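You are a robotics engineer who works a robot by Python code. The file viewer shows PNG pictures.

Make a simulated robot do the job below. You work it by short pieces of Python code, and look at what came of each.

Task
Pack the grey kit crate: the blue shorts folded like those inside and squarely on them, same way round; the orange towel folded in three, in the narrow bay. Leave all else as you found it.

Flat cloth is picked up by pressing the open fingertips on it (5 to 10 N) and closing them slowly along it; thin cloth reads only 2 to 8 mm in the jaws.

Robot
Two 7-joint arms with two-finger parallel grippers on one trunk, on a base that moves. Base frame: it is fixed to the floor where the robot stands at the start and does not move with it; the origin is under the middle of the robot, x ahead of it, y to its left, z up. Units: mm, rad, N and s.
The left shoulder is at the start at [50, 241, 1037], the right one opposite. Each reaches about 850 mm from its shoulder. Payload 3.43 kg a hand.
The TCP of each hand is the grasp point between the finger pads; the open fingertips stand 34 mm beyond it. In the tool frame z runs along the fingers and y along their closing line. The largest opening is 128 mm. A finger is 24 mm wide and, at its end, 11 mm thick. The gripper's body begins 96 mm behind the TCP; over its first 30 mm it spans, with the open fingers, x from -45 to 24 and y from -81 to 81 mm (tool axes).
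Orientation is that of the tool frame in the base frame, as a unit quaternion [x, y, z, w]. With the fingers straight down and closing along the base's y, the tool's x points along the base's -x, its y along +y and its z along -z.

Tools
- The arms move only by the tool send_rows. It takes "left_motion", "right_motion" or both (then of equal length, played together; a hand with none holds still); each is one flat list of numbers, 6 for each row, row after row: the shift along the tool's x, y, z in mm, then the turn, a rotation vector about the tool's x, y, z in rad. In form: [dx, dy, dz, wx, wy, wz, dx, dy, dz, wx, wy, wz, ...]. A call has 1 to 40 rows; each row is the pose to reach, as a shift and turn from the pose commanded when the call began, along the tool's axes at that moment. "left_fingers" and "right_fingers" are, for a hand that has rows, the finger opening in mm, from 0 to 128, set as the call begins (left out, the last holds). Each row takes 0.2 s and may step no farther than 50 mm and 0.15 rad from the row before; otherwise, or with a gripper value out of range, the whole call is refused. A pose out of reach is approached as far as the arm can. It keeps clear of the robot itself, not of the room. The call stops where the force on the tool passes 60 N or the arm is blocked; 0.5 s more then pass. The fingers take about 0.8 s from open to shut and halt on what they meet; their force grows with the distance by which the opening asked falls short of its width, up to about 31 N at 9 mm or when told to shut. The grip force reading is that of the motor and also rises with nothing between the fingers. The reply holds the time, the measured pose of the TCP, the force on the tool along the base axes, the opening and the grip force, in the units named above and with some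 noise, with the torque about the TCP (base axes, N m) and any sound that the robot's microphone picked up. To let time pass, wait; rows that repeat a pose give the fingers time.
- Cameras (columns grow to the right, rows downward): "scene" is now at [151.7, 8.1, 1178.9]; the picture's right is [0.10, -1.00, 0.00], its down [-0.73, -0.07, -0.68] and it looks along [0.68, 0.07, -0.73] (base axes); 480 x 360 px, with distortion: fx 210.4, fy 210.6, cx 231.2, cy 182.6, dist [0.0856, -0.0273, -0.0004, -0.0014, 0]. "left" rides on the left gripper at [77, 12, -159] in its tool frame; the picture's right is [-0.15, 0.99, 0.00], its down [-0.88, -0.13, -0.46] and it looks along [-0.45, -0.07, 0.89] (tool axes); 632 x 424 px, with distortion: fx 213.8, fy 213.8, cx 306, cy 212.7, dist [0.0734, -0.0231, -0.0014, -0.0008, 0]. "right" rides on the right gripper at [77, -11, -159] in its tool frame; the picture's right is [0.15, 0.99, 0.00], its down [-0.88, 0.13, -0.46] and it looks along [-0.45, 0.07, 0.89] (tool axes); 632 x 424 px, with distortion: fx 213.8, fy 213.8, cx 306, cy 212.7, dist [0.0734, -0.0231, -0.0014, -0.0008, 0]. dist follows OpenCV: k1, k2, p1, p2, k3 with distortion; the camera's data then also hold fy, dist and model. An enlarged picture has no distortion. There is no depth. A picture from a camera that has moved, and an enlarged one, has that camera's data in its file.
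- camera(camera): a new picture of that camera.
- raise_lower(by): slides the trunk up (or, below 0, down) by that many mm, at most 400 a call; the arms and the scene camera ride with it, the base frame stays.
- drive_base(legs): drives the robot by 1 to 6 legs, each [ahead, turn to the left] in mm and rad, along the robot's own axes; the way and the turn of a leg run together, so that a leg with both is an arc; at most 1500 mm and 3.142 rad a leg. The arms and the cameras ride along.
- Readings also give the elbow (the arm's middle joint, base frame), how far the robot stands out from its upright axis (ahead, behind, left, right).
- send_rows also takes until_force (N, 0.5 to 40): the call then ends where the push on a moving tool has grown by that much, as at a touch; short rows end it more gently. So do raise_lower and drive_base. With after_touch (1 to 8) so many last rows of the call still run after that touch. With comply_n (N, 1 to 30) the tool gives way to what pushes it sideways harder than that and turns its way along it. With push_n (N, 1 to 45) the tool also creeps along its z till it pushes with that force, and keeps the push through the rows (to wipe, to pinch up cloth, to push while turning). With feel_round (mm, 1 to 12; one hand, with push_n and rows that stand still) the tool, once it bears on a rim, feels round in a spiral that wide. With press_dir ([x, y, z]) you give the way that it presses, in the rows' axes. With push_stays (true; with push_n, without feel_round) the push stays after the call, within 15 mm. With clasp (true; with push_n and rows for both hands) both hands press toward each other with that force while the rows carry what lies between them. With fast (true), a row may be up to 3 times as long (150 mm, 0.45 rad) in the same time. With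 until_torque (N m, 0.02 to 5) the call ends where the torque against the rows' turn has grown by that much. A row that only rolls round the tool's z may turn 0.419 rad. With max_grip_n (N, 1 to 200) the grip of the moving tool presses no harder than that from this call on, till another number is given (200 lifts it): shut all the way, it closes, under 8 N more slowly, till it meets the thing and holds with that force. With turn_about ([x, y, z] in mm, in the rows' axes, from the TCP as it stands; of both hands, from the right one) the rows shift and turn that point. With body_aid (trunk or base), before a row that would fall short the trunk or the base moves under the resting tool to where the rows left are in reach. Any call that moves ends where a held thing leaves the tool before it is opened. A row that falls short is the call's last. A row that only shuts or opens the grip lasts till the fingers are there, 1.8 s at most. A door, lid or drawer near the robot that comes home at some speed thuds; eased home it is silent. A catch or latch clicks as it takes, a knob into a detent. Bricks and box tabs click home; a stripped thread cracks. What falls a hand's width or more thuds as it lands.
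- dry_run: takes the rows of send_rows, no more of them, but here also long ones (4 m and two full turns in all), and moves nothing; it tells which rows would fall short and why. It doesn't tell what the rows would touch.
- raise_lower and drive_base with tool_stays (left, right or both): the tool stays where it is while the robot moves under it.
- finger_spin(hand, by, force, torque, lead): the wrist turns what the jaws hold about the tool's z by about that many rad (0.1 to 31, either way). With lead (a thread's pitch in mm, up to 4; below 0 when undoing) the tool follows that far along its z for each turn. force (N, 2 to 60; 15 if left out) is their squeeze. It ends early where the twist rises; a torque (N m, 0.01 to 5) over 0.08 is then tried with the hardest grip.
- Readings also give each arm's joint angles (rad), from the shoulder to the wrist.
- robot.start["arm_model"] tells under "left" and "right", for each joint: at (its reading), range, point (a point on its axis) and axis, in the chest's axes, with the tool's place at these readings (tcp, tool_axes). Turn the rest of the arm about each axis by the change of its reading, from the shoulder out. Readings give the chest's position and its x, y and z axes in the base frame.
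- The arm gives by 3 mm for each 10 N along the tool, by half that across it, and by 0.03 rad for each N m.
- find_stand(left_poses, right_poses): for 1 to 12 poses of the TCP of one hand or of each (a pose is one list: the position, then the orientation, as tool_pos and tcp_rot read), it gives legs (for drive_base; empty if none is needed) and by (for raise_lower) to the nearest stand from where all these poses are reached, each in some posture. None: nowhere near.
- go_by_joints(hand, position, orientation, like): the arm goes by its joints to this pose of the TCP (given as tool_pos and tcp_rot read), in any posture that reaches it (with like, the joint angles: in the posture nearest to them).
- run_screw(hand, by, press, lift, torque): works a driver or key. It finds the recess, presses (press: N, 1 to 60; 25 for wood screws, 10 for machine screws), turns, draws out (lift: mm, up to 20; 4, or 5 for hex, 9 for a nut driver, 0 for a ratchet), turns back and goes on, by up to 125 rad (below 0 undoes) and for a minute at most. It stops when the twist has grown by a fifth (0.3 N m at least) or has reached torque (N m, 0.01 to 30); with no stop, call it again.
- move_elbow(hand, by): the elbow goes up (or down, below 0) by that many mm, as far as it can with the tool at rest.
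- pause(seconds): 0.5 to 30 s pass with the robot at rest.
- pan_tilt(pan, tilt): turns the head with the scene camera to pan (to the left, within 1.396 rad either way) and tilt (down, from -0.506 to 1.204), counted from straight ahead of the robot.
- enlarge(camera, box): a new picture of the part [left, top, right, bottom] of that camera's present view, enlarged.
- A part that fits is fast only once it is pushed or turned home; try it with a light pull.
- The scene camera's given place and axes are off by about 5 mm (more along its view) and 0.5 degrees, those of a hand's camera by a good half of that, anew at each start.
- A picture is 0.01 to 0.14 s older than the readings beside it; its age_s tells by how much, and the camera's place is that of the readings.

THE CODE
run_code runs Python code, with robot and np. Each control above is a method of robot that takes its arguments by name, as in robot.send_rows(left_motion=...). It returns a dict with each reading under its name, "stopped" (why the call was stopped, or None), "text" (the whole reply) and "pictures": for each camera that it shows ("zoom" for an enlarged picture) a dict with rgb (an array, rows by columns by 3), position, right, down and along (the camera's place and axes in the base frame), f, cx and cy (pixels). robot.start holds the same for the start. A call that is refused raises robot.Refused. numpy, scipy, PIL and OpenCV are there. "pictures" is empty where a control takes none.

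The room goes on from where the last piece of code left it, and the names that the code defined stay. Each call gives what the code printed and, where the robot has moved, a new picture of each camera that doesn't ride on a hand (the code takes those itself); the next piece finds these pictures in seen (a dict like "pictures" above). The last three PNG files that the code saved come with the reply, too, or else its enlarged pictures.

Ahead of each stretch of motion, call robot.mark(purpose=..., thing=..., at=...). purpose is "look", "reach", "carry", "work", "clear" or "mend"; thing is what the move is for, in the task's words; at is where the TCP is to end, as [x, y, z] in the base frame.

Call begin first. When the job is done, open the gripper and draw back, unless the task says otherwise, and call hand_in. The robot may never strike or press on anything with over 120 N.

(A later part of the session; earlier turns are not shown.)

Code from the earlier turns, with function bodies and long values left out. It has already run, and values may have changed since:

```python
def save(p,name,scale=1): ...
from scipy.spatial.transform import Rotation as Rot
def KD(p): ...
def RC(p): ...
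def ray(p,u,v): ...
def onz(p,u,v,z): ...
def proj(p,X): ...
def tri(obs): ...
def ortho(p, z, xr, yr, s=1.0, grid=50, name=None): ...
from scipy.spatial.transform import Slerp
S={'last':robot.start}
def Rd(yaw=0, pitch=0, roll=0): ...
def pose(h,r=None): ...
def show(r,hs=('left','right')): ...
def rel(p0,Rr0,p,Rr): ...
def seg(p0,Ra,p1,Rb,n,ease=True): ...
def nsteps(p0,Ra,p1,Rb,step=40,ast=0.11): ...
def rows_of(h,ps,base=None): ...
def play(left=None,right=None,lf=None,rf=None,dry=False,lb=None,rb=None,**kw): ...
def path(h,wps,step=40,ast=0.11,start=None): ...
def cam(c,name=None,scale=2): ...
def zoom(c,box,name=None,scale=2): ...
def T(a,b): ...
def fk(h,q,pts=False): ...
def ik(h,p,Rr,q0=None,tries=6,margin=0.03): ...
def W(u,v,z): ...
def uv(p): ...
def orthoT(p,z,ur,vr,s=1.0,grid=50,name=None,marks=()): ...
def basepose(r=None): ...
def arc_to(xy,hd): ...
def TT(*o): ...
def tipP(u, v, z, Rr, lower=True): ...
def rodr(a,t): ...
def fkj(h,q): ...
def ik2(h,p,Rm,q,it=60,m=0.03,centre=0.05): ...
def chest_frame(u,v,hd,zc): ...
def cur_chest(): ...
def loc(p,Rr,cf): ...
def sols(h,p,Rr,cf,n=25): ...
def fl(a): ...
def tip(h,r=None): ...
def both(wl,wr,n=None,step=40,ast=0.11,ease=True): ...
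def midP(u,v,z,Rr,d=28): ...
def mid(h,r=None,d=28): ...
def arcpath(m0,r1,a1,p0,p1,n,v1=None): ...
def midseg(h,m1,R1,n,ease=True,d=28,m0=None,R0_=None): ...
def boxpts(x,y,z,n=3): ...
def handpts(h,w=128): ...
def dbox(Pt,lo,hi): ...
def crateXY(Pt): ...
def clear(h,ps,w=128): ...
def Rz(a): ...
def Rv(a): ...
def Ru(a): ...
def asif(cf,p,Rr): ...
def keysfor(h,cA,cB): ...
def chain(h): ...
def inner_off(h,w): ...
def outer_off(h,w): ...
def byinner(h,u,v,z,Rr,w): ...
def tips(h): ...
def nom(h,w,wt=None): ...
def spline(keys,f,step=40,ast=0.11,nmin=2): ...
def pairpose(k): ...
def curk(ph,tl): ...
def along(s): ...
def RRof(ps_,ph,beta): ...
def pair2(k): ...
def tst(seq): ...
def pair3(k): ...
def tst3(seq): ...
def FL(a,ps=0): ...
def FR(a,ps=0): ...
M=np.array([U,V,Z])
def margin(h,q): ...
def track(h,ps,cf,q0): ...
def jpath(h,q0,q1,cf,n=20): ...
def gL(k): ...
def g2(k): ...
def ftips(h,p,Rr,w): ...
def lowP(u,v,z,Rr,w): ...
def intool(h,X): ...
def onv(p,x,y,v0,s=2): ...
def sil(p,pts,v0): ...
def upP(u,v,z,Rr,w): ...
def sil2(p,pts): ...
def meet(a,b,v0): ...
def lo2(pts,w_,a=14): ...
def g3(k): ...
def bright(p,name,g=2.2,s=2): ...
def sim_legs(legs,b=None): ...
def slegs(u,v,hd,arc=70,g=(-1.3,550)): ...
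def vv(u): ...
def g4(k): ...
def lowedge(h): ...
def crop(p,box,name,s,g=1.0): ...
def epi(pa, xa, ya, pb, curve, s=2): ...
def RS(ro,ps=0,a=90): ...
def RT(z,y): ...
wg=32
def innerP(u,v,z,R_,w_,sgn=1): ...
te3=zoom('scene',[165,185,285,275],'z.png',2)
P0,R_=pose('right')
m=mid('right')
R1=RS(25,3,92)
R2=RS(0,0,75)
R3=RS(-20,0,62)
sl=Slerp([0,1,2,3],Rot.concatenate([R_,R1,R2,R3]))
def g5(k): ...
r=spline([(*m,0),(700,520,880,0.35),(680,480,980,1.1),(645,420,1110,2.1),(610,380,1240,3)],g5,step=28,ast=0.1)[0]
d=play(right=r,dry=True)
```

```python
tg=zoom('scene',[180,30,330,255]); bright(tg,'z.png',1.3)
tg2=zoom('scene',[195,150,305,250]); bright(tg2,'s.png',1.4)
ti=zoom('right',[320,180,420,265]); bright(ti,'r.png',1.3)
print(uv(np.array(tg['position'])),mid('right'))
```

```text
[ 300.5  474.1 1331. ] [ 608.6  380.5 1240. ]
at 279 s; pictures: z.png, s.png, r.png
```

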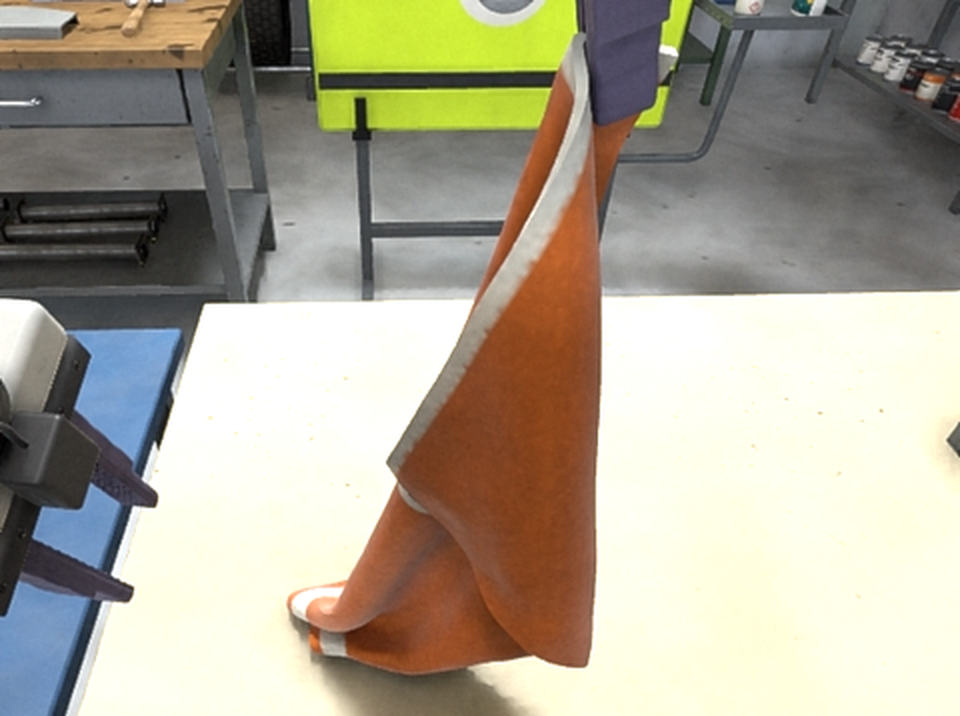

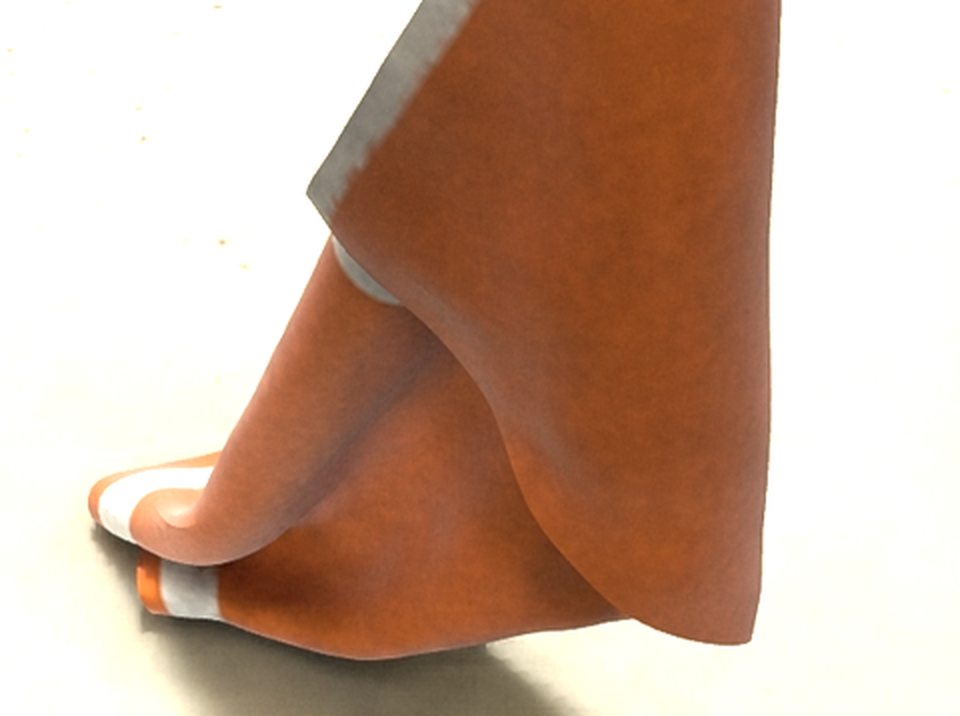

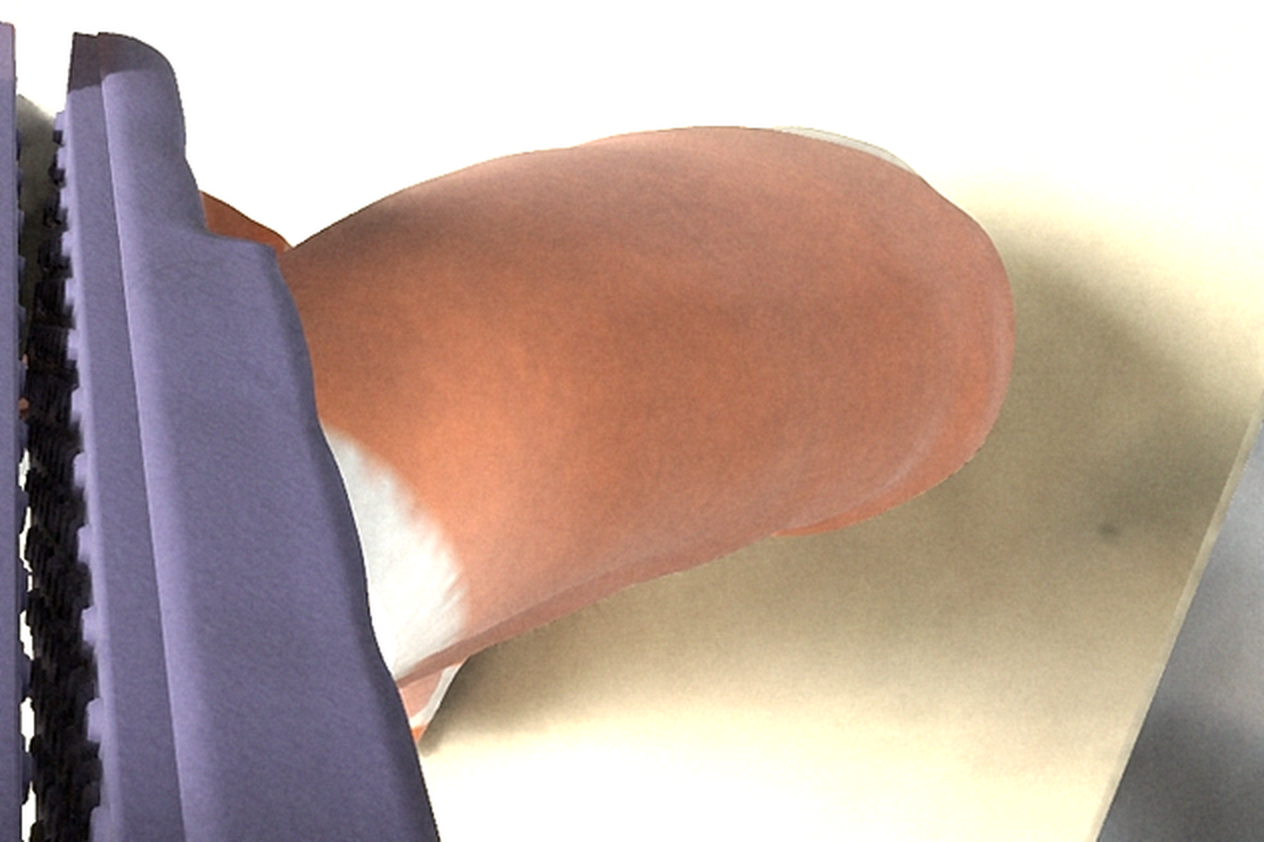

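```python
def rayT(p,x,y,s=2):
    d=ray(p,x/s,y/s); d=d[1] if isinstance(d,tuple) else d; return uv(np.array(p['position'],float)),M@d
o,d=rayT(tg,388,462); g=mid('right')+np.array([0,0,25])
for t in range(380,540,20): X=o+d*t; print(t,X.round(),round(np.linalg.norm(X-g)))
def LS(ro,ps=0,a=90): return Rz(ps)*Ru(-ro)*FL(a)
Rl=LS(75,10); print((M@Rl.as_matrix()).round(2))
pre=(midP(585,560,1035,Rl),Rl)
l=path('left',[pre],step=30); print(len(l)); clear('left',l,50)
dd=play(left=l,dry=True)
w_,mm,o_=track('left',l,cur_chest(),S['last']['left_joint angles']); print(w_,mm,o_[-1][0].round(2),[uv(cur_chest()[0]+cur_chest()[1].apply(e[1])).round() for e in o_[::3]])
print([uv(onz(tg_,x/2,y/2,799)).round() for tg_,x,y in ((seen['scene'],75,415),(seen['scene'],150,500))])
```

```text
380 [ 573.  475. 1066.] 223
400 [ 587.  475. 1052.] 234
420 [ 602.  475. 1038.] 246
440 [ 616.  475. 1024.] 259
460 [ 631.  475. 1011.] 272
480 [645. 475. 997.] 287
500 [659. 475. 983.] 302
520 [674. 475. 969.] 318
[[-0.04  0.98  0.17]
 [ 0.25  0.17 -0.95]
 [-0.97 -0.   -0.26]]
13
left clear (table,crate) {'cam': (183, 891), 'body': (244, 778), 'wrist': (242, 812), 'fing': (167, 703)}
every row is in reach
0.015232949034532227 0.23343243655896195 [ 0.66  1.17 -0.78  2.02  2.36 -0.74 -1.17] [array([ 407.,  953., 1174.]), array([ 371.,  980., 1170.]), array([ 334.,  998., 1155.]), array([ 314., 1004., 1132.]), array([ 304.,  996., 1091.])]
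[array([ 729., 1046.,  799.]), array([584., 872., 799.])]
at 279 s; pictures: scene
```

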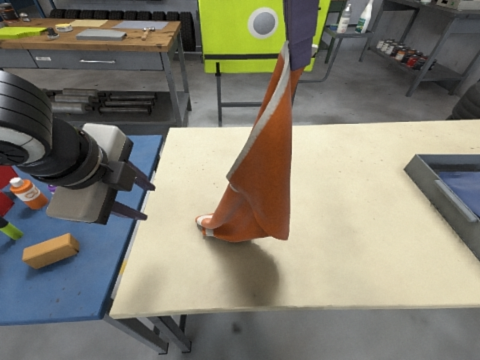

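```python
pre=(midP(615,560,1045,Rl),Rl)
l=path('left',[pre],step=30)
dd=play(left=l,dry=True)
assert 'every row' in dd['text']
robot.mark(purpose='reach',thing='orange towel',at=[float(x) for x in midP(615,455,1030,Rl)])
rr=play(left=l)
tj=zoom('scene',[170,120,300,250]); bright(tj,'z.png',1.3)
tk=zoom('left',[190,60,430,280],'l.png',2)
```

```text
every row is in reach
t 281.7 stopped None
  left [678.4, 506.6, 1051.8] [0.548, 0.574, -0.419, 0.441] F [1.1, 1.3, 1.4] w 50.2 g 0.0 elb [449.0, 941.0, 1102.0]
   ["left joints allow a turn about the tool's z of: [2.094, -4.538]"]
at 282 s; pictures: scene, z.png, l.png
```

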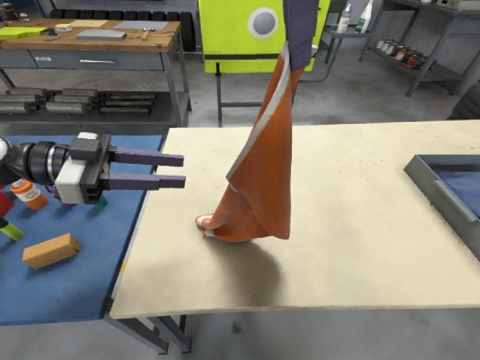

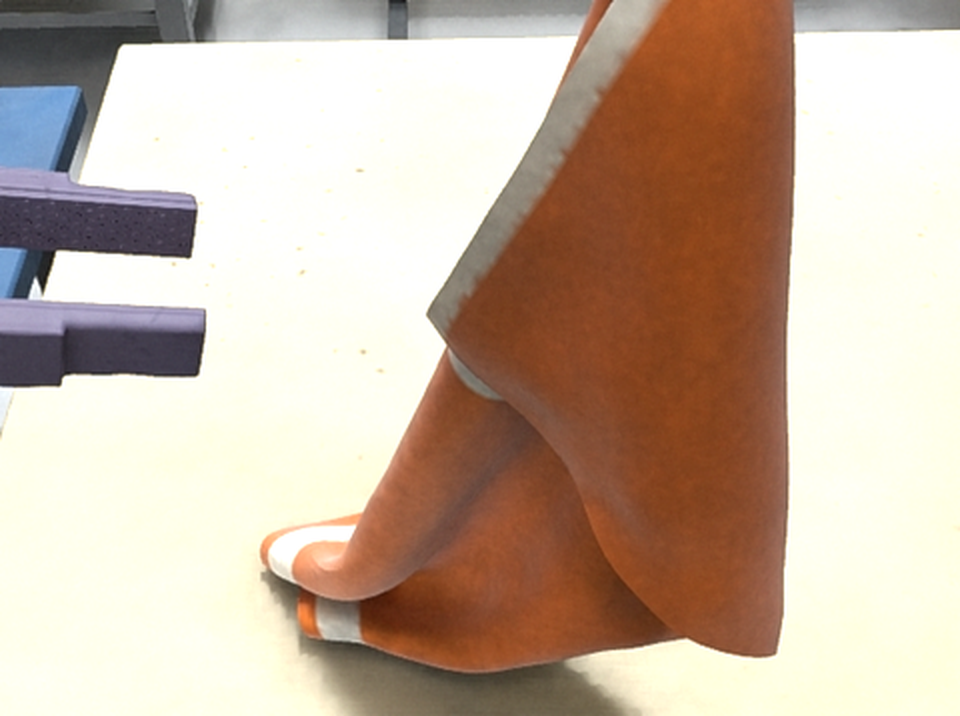

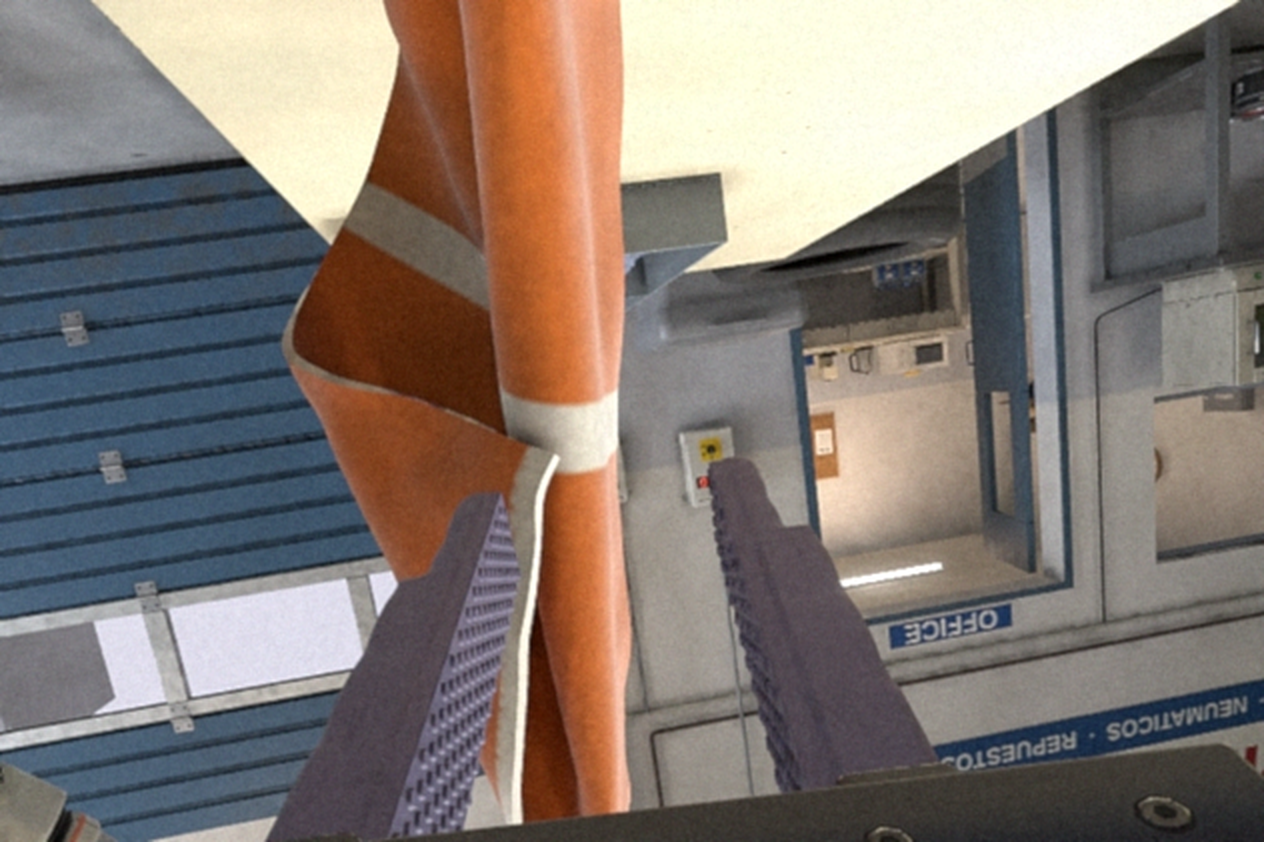

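```python
X,e=TT((tk,555,456,2),(tj,428,314,2)); print('corner',X,e)
hemj=[(428,314),(480,230),(530,150),(565,85),(610,10)]
for x,y in ((541,510),(534,600),(524,700),(517,800)): print('hem',epi(tk,x,y,tj,hemj))
selj=[(428,314),(450,348),(500,398),(550,440),(580,490),(605,560),(690,635),(775,655)]
for x,y in ((510,436),(450,410),(380,392),(300,358)): print('selv',epi(tk,x,y,tj,selj))
print('roll stripe',TT((tk,570,405,2),(tj,452,365,2)),TT((tk,505,392,2),(tj,495,398,2)))
print('roll',epi(tk,545,200,tj,[(447,350),(410,420),(370,500),(350,550)]))
```

```text
corner [ 607.3  476.6 1033. ] [0.3, 0.3]
hem (array([ 600.3,  471. , 1051. ]), 0.2, (443, 290))
hem (array([ 592.6,  458.9, 1084.4]), 0.1, (480, 230))
hem (array([ 582.2,  443.9, 1126.6]), 0.1, (534, 142))
hem (array([ 571.4,  427.8, 1174.8]), 0.1, (608, 13))
selv (array([ 594. ,  466.7, 1024.8]), 0.1, (456, 354))
selv (array([ 574.3,  444. , 1012.9]), 0.1, (521, 416))
selv (array([ 548.5,  424.6, 1002.2]), 0.1, (580, 490))
selv (array([518.4, 405.5, 984.1]), 0.1, (640, 591))
roll stripe (array([ 610.4,  468.4, 1012.4]), [7.3, 7.3]) (array([ 592.3,  452.3, 1007.4]), [3.3, 3.3])
roll (array([616.3, 487.6, 956.3]), 0.1, (405, 430))
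at 282 s; pictures: none, as the robot has not moved
```

```python
Rl=RT((-0.5,-0.86,-0.13),(0.86,-0.5,0)); A_=M@Rl.as_matrix(); print(A_.round(2))
wl_=38
hp=np.array([599.3,467.2,1061])+5.5*A_[:,1]
def farP(q): return (W(*q)-Rl.apply([0,wl_/2,34]),Rl)
pre=farP(hp-22*A_[:,2]); gp=farP(hp+27*A_[:,2]-2*A_[:,1])
l=path('left',[pre],step=25,ast=0.1); print(len(l)); clear('left',l+[gp],wl_)
dd=play(left=l+[gp],dry=True)
print(uv(pre[0]-290*Rl.as_matrix()[:,2]))
if 'every row' in dd['text']:
    rr=play(left=l,lf=wl_)
    tj2=zoom('scene',[170,120,300,250]); bright(tj2,'z.png',1.3)
    tk2=zoom('left',[220,120,400,280],'l.png',2)
```

```text
[[ 0.07  0.86 -0.5 ]
 [ 0.11 -0.5  -0.86]
 [-0.99  0.   -0.13]]
8
left clear (table,crate) {'cam': (180, 748), 'body': (248, 686), 'wrist': (239, 766), 'fing': (233, 599)}
every row is in reach
[ 760.1  770.6 1105.8]
t 283.7 stopped None
  left [674.8, 441.6, 1068.4] [0.671, 0.332, -0.593, 0.295] F [1.5, 1.4, 2.5] w 38.2 g 0.1 elb [563.0, 788.0, 1074.0]
   ["left joints allow a turn about the tool's z of: [1.745, -4.538]"]
at 284 s; pictures: scene, z.png, l.png
```

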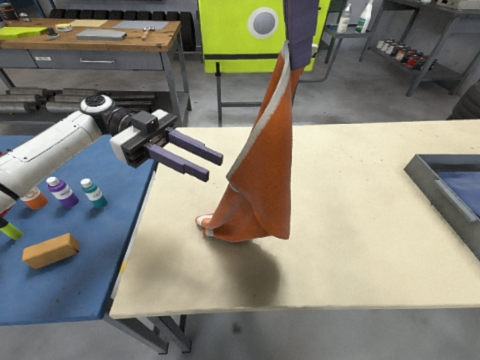

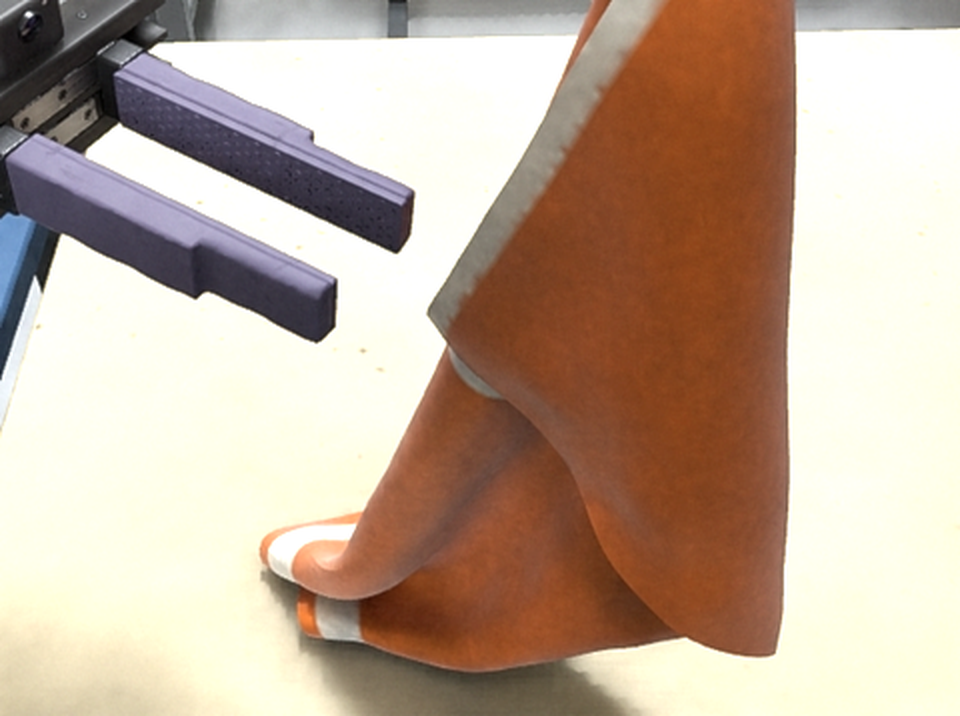

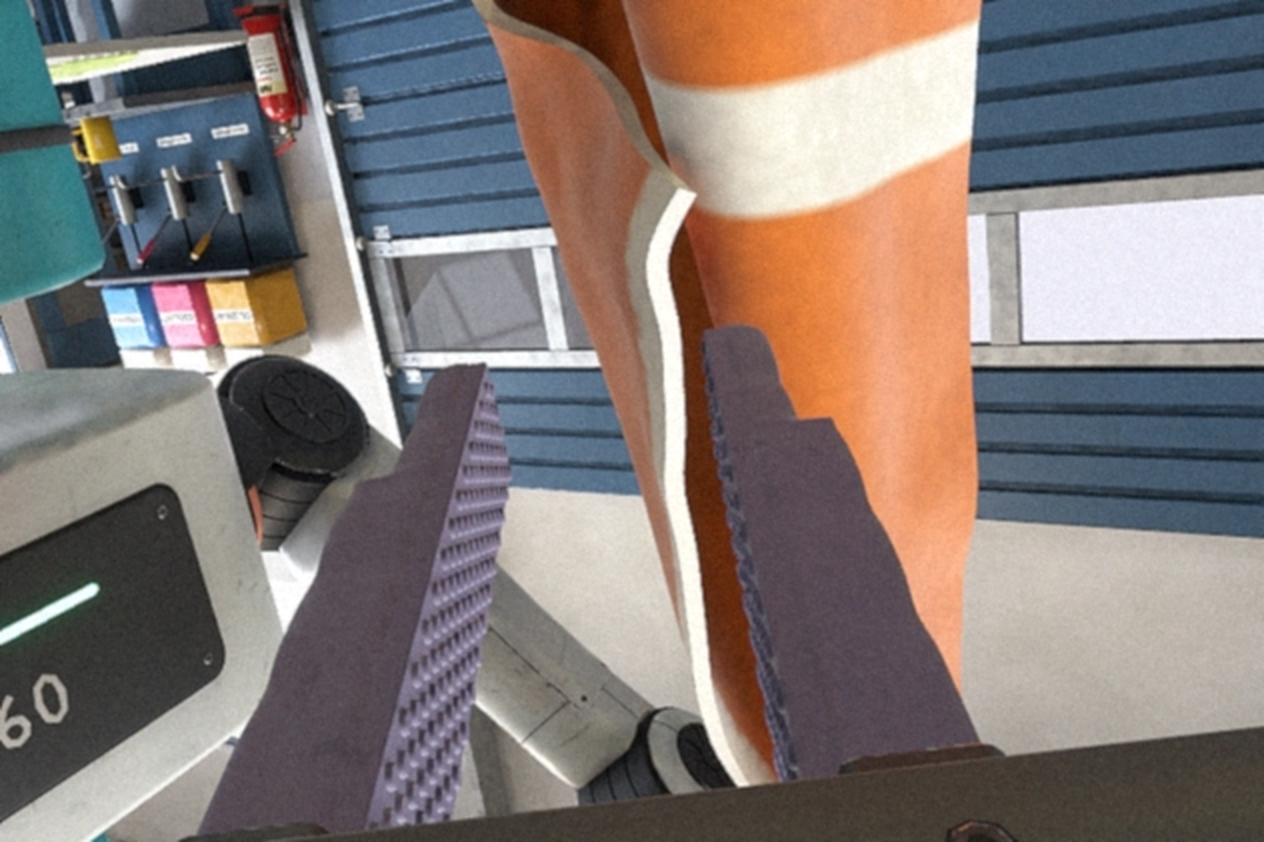

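```python
X,e=TT((tk2,688,192,2),(tj2,428,314,2)); print(X,e,intool('left',X))
P0,R_=pose('left')
l=[(P0+R_.apply(d),R_) for d in ((0,0,8),(0,0,20),(0,-1,32),(0,-3,43),(0,-4,50))]
rr=play(left=l)
tj3=zoom('scene',[170,120,300,250]); bright(tj3,'z.png',1.3)
tk3=zoom('left',[220,120,400,280],'l.png',2)
```

```text
[ 608.8  476.1 1032.2] [1.6, 1.6] [30.79 17.38 46.6 ]
t 285.1 stopped None
  left [642.3, 404.8, 1062.1] [0.671, 0.334, -0.592, 0.296] F [2.5, 1.6, 1.4] w 38.2 g 0.0 elb [558.0, 789.0, 1063.0]
   ["left joints allow a turn about the tool's z of: [1.745, -4.538]"]
at 286 s; pictures: scene, z.png, l.png
```

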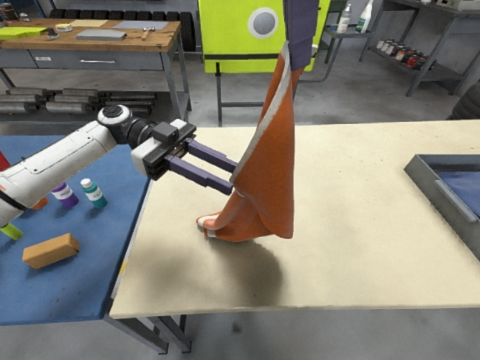

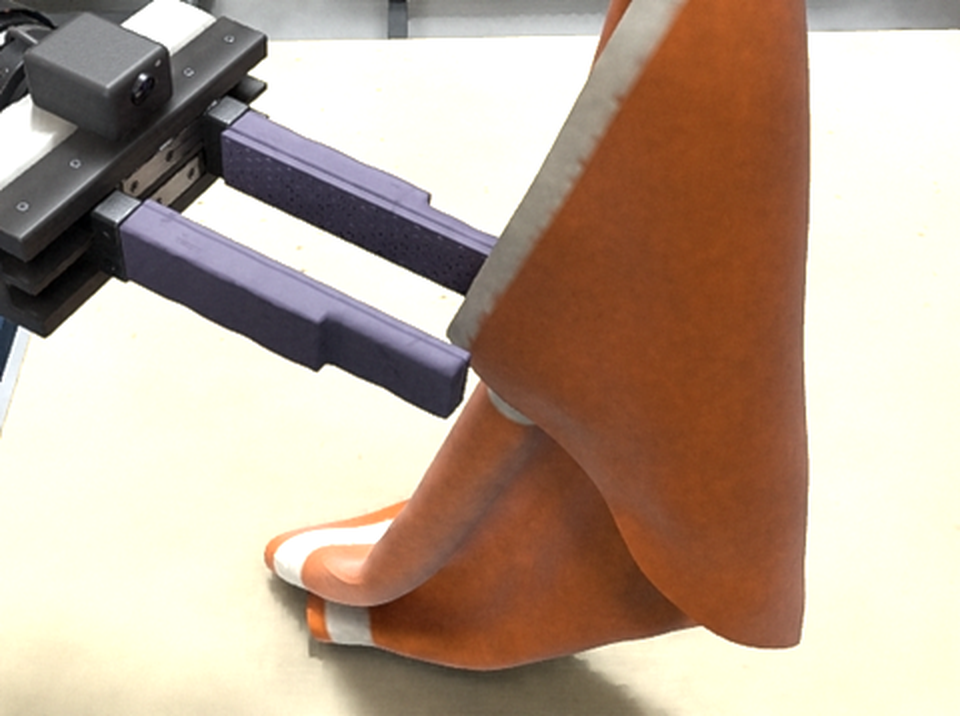

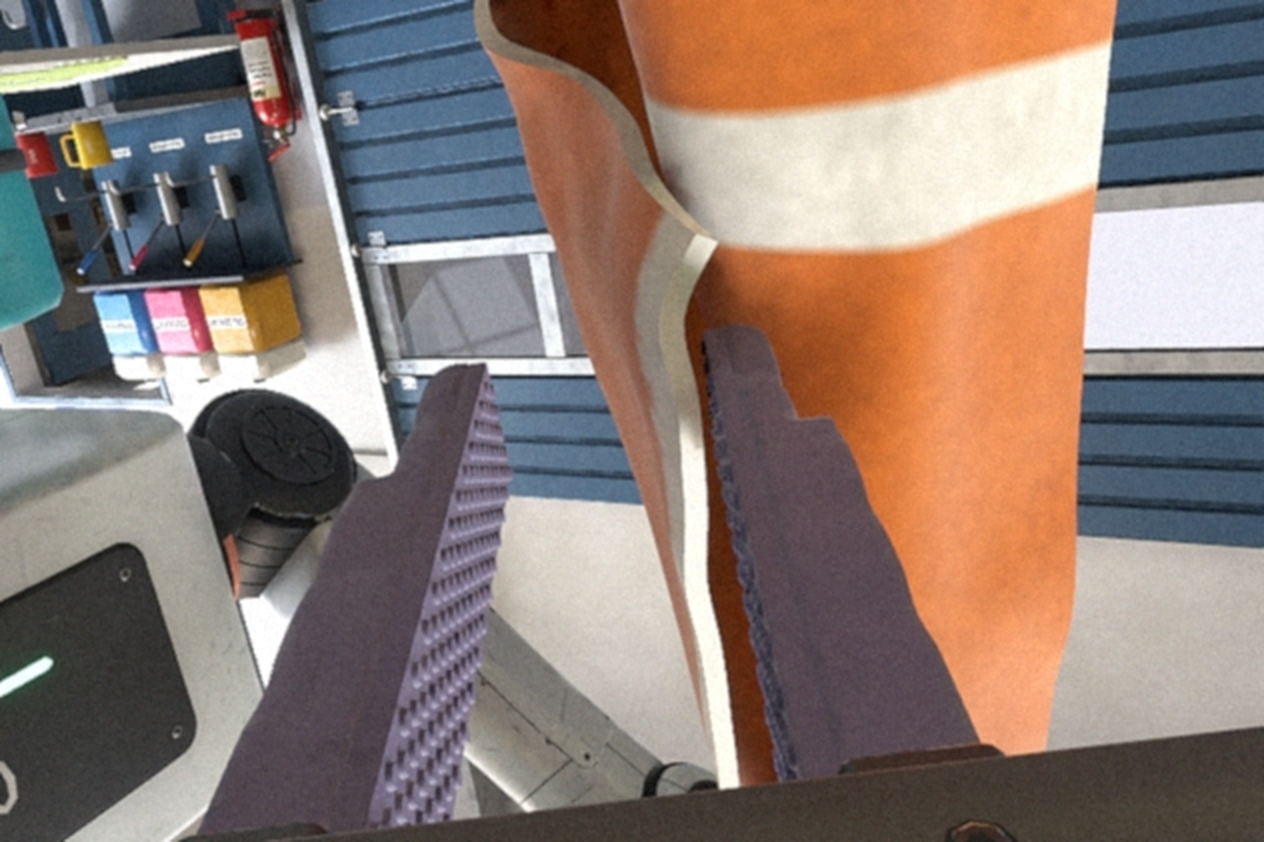

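```python
X,e=TT((tk3,708,240,2),(tj3,447,335,2)); print(X,e,intool('left',X).round(1))
hemj=[(447,335),(468,292),(497,238),(550,150),(600,65)]
for x,y in ((680,320),(690,420),(697,520),(706,620)):
    X,e,q=epi(tk3,x,y,tj3,hemj); print(X,round(e,1),q,intool('left',X).round(1))
```

```text
[ 601.5  469.4 1029.1] [1.9, 1.9] [32.4 18.   7.1]
[ 594.9  466.5 1042.9] 0.0 (457, 315) [18.  13.8 11.2]
[ 591.4  461.  1061.4] 0.1 (473, 283) [-1.2 13.5 15.4]
[ 586.5  454.8 1082.6] 0.1 (493, 245) [-23.2  12.4  20.5]
[ 580.7  446.4 1107.9] 0.0 (524, 194) [-49.6  11.6  27.5]
at 286 s; pictures: none, as the robot has not moved
```

```python
P0,R_=pose('left')
rr=play(left=[(P0+R_.apply(d),R_) for d in ((0,-2,5),(0,-3,9))])
P0,R_=pose('left')
rr=play(left=[(P0+R_.apply(d),R_) for d in ((0,6,0),(0,9,0),(0,9,0))],lf=0)
tj4=zoom('scene',[170,120,300,250]); bright(tj4,'z.png',1.3)
tk4=zoom('left',[220,120,400,280],'l.png',2)
ml,mr=mid('left'),mid('right'); print(ml,mr,np.linalg.norm(ml-mr))
```

```text
t 286.7 stopped None
  left [634.6, 399.7, 1061.2] [0.671, 0.334, -0.592, 0.296] F [2.2, 1.6, 2.4] w 38.2 g 0.0 elb [556.0, 790.0, 1060.0]
   ["left joints allow a turn about the tool's z of: [1.745, -4.538]"]
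t 287.5 stopped None
  left [641.2, 394.2, 1061.4] [0.671, 0.334, -0.592, 0.296] F [0.5, 0.7, 1.5] w 2.9 g 31.1 elb [560.0, 781.0, 1062.0]
   ["left joints allow a turn about the tool's z of: [1.745, -4.538]"]
[ 573.7  446.3 1057.9] [ 608.5  379.8 1239.4] 196.40656811827856
at 288 s; pictures: scene, z.png, l.png
```

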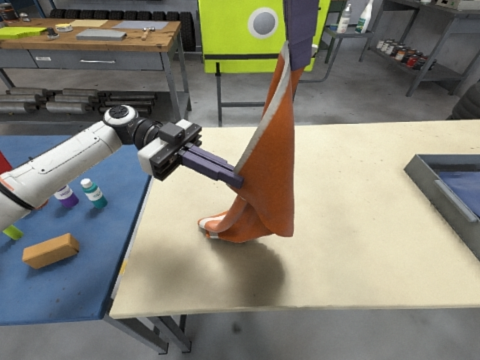

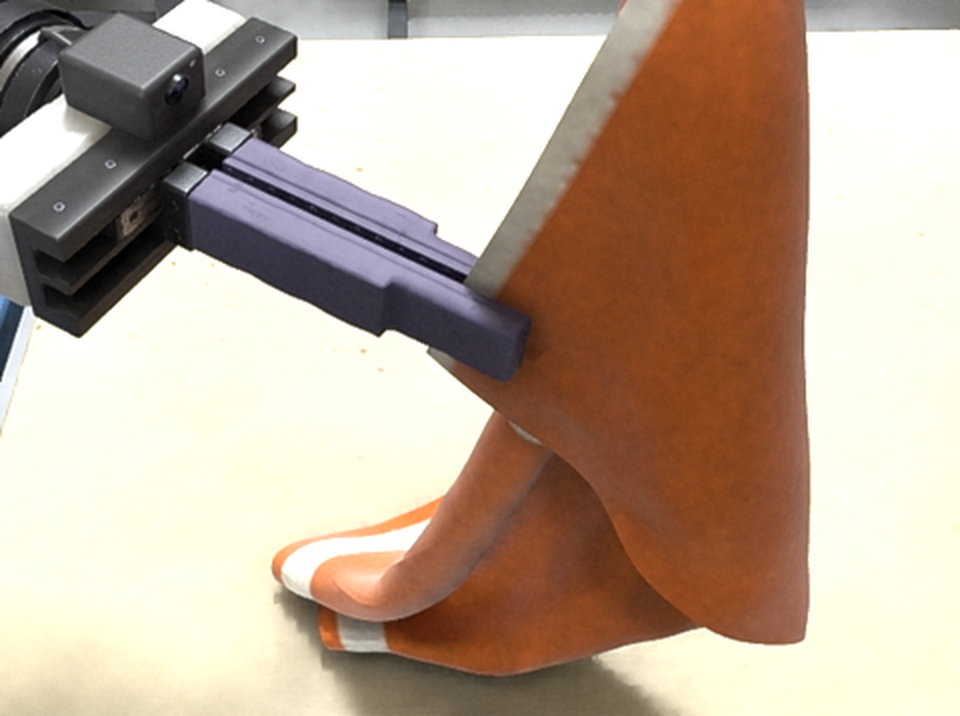

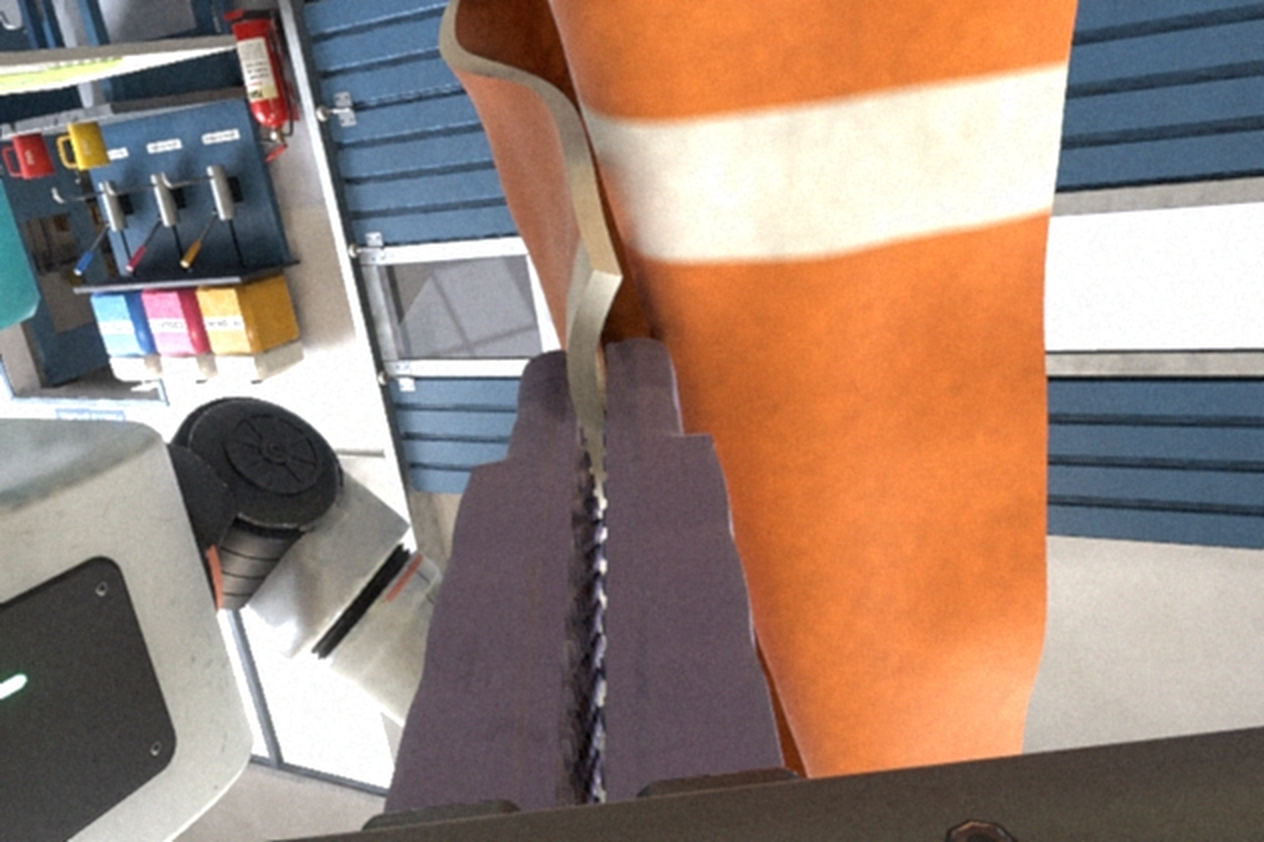

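```python
SKL,SKR=13.5,25
def TL(a,ps=0): return Rz(ps)*Rv(90-a)*Ru(-SKL)*FL(90)
def TR(a,ps=0): return Rz(ps)*Rv(90-a)*Ru(-SKR)*FR(90)
def g6(k):
    u,v,z,a,sep,ps=k; c=W(u,v,z); Rp=Rz(ps); Rl,Rr=TL(a,ps),TR(a,ps)
    return [(c+Rp.apply(W(0,sep/2,0))-28*Rl.as_matrix()[:,2],Rl),(c+Rp.apply(W(0,-sep/2,0))-28*Rr.as_matrix()[:,2],Rr)]
tl,tr=g6((660,385,1320,55,220,0))
n=20
l=midseg('left',uv(tl[0]+28*tl[1].as_matrix()[:,2]),tl[1],n); r=midseg('right',uv(tr[0]+28*tr[1].as_matrix()[:,2]),tr[1],n)
print([round(np.linalg.norm(a[0]+28*a[1].as_matrix()[:,2]-b[0]-28*b[1].as_matrix()[:,2])) for a,b in zip(l,r)])
def hh(l,r,wl=3,wr=3):
    from scipy.spatial.distance import cdist
    HL=np.vstack(list(handpts('left',wl).values())+[boxpts((-68,-45),(-25,25),(-150,-100))]); HR=np.vstack(list(handpts('right',wr).values())+[boxpts((-68,-45),(-25,25),(-150,-100))])
    return [round(cdist(a[1].apply(HL)+a[0],b[1].apply(HR)+b[0]).min()) for a,b in zip(l,r)]
print(hh(l,r))
d=play(l,r,dry=True)
```

```text
[193, 189, 185, 181, 177, 173, 171, 169, 169, 170, 173, 177, 181, 187, 193, 199, 205, 211, 216, 220]
[160, 156, 151, 147, 143, 138, 126, 113, 102, 93, 86, 80, 73, 67, 60, 55, 52, 50, 48, 48]
every row is in reach
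at 289 s; pictures: scene
```

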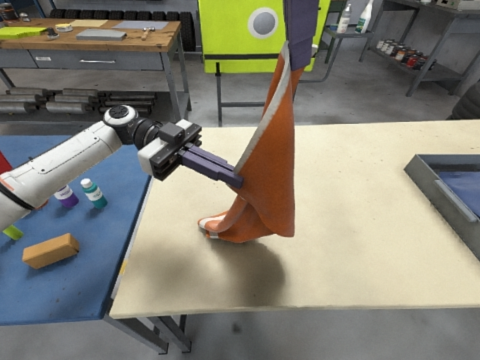

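```python
robot.mark(purpose='work',thing='orange towel',at=[float(x) for x in l[-1][0]])
rr=play(l,r)
print(mid('left'),mid('right'),rr['left_joint angles'],rr['right_joint angles'])
ua=cam('scene','s.png',2); ub=cam('left','l.png',2); uc=cam('right','r.png',2)
```

```text
t 293.8 stopped None
  left [701.9, 417.8, 1341.7] [0.734, 0.6, 0.115, 0.296] F [0.4, 0.5, -0.2] w 2.9 g 31.0 elb [532.0, 742.0, 1376.0]
  right [676.2, 206.0, 1341.7] [-0.568, 0.74, -0.359, 0.039] F [-0.9, 1.0, 1.1] w 2.9 g 30.7 elb [380.0, 102.0, 1429.0]
   ["left joints allow a turn about the tool's z of: [2.443, -3.491]", "right joints allow a turn about the tool's z of: [3.665, -2.269]"]
[ 660.5  494.9 1319.3] [ 660.2  276.1 1321. ] [2.244, 0.356, -1.337, 1.415, 1.691, -1.641, -0.468] [2.529, 0.335, -1.826, 1.405, 1.677, -1.85, -0.606]
at 296 s; pictures: scene, s.png, l.png, r.png
```

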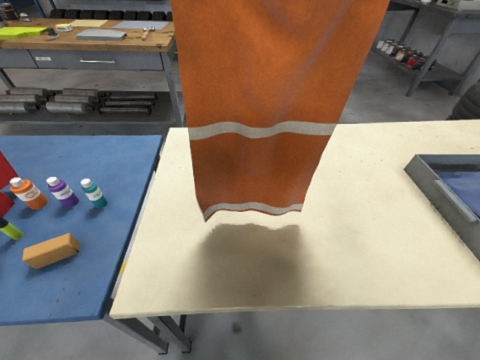

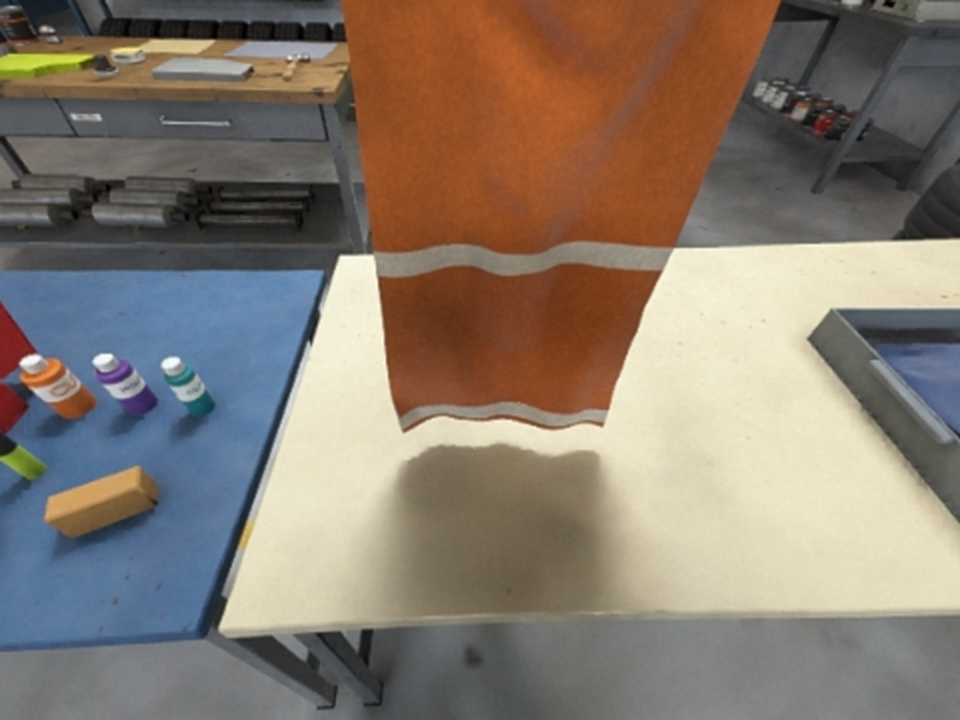

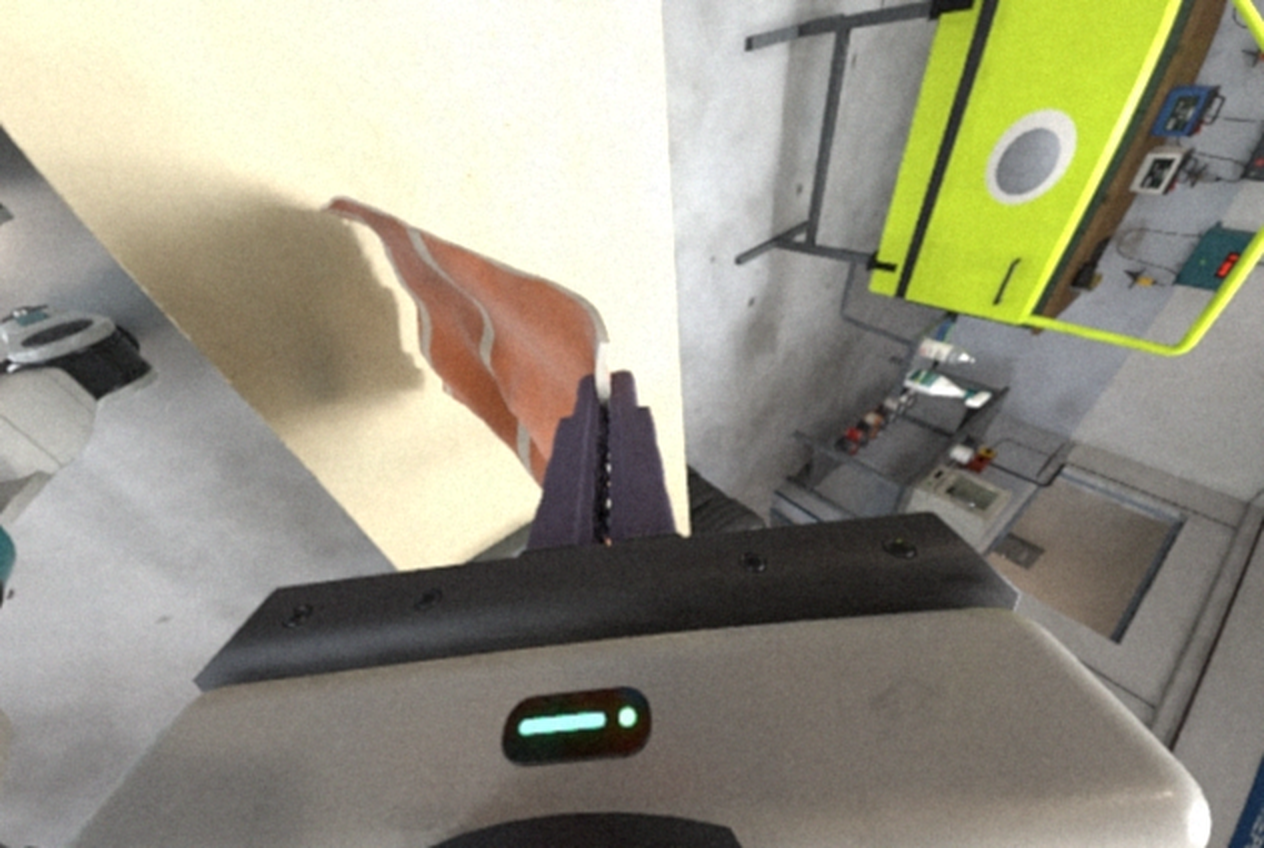

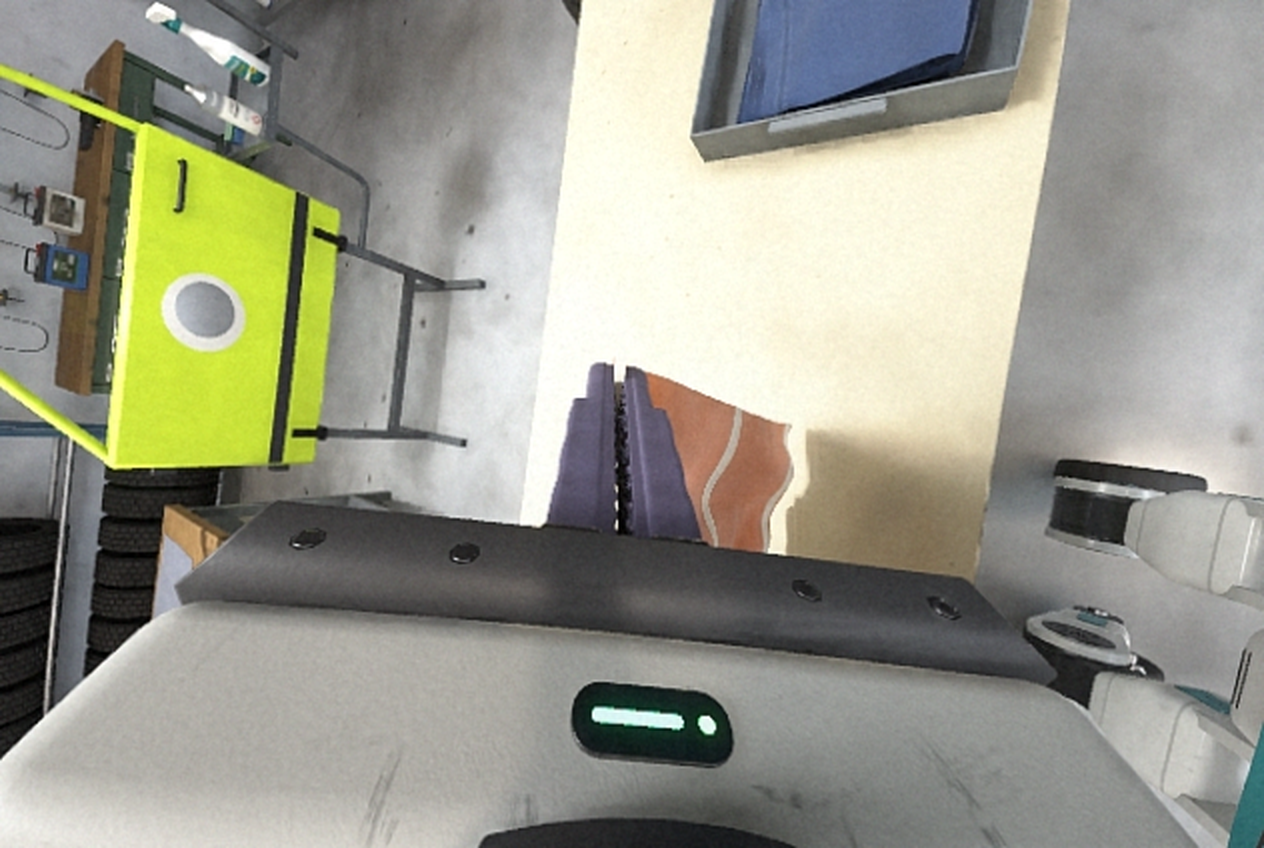

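```python
ua=zoom('scene',[170,100,350,235],'z.png',2); ub=zoom('left',[150,85,320,215],'l.png',2); uc=zoom('right',[295,165,425,285],'r.png',2)
```

```text
at 298 s; pictures: z.png, l.png, r.png
```

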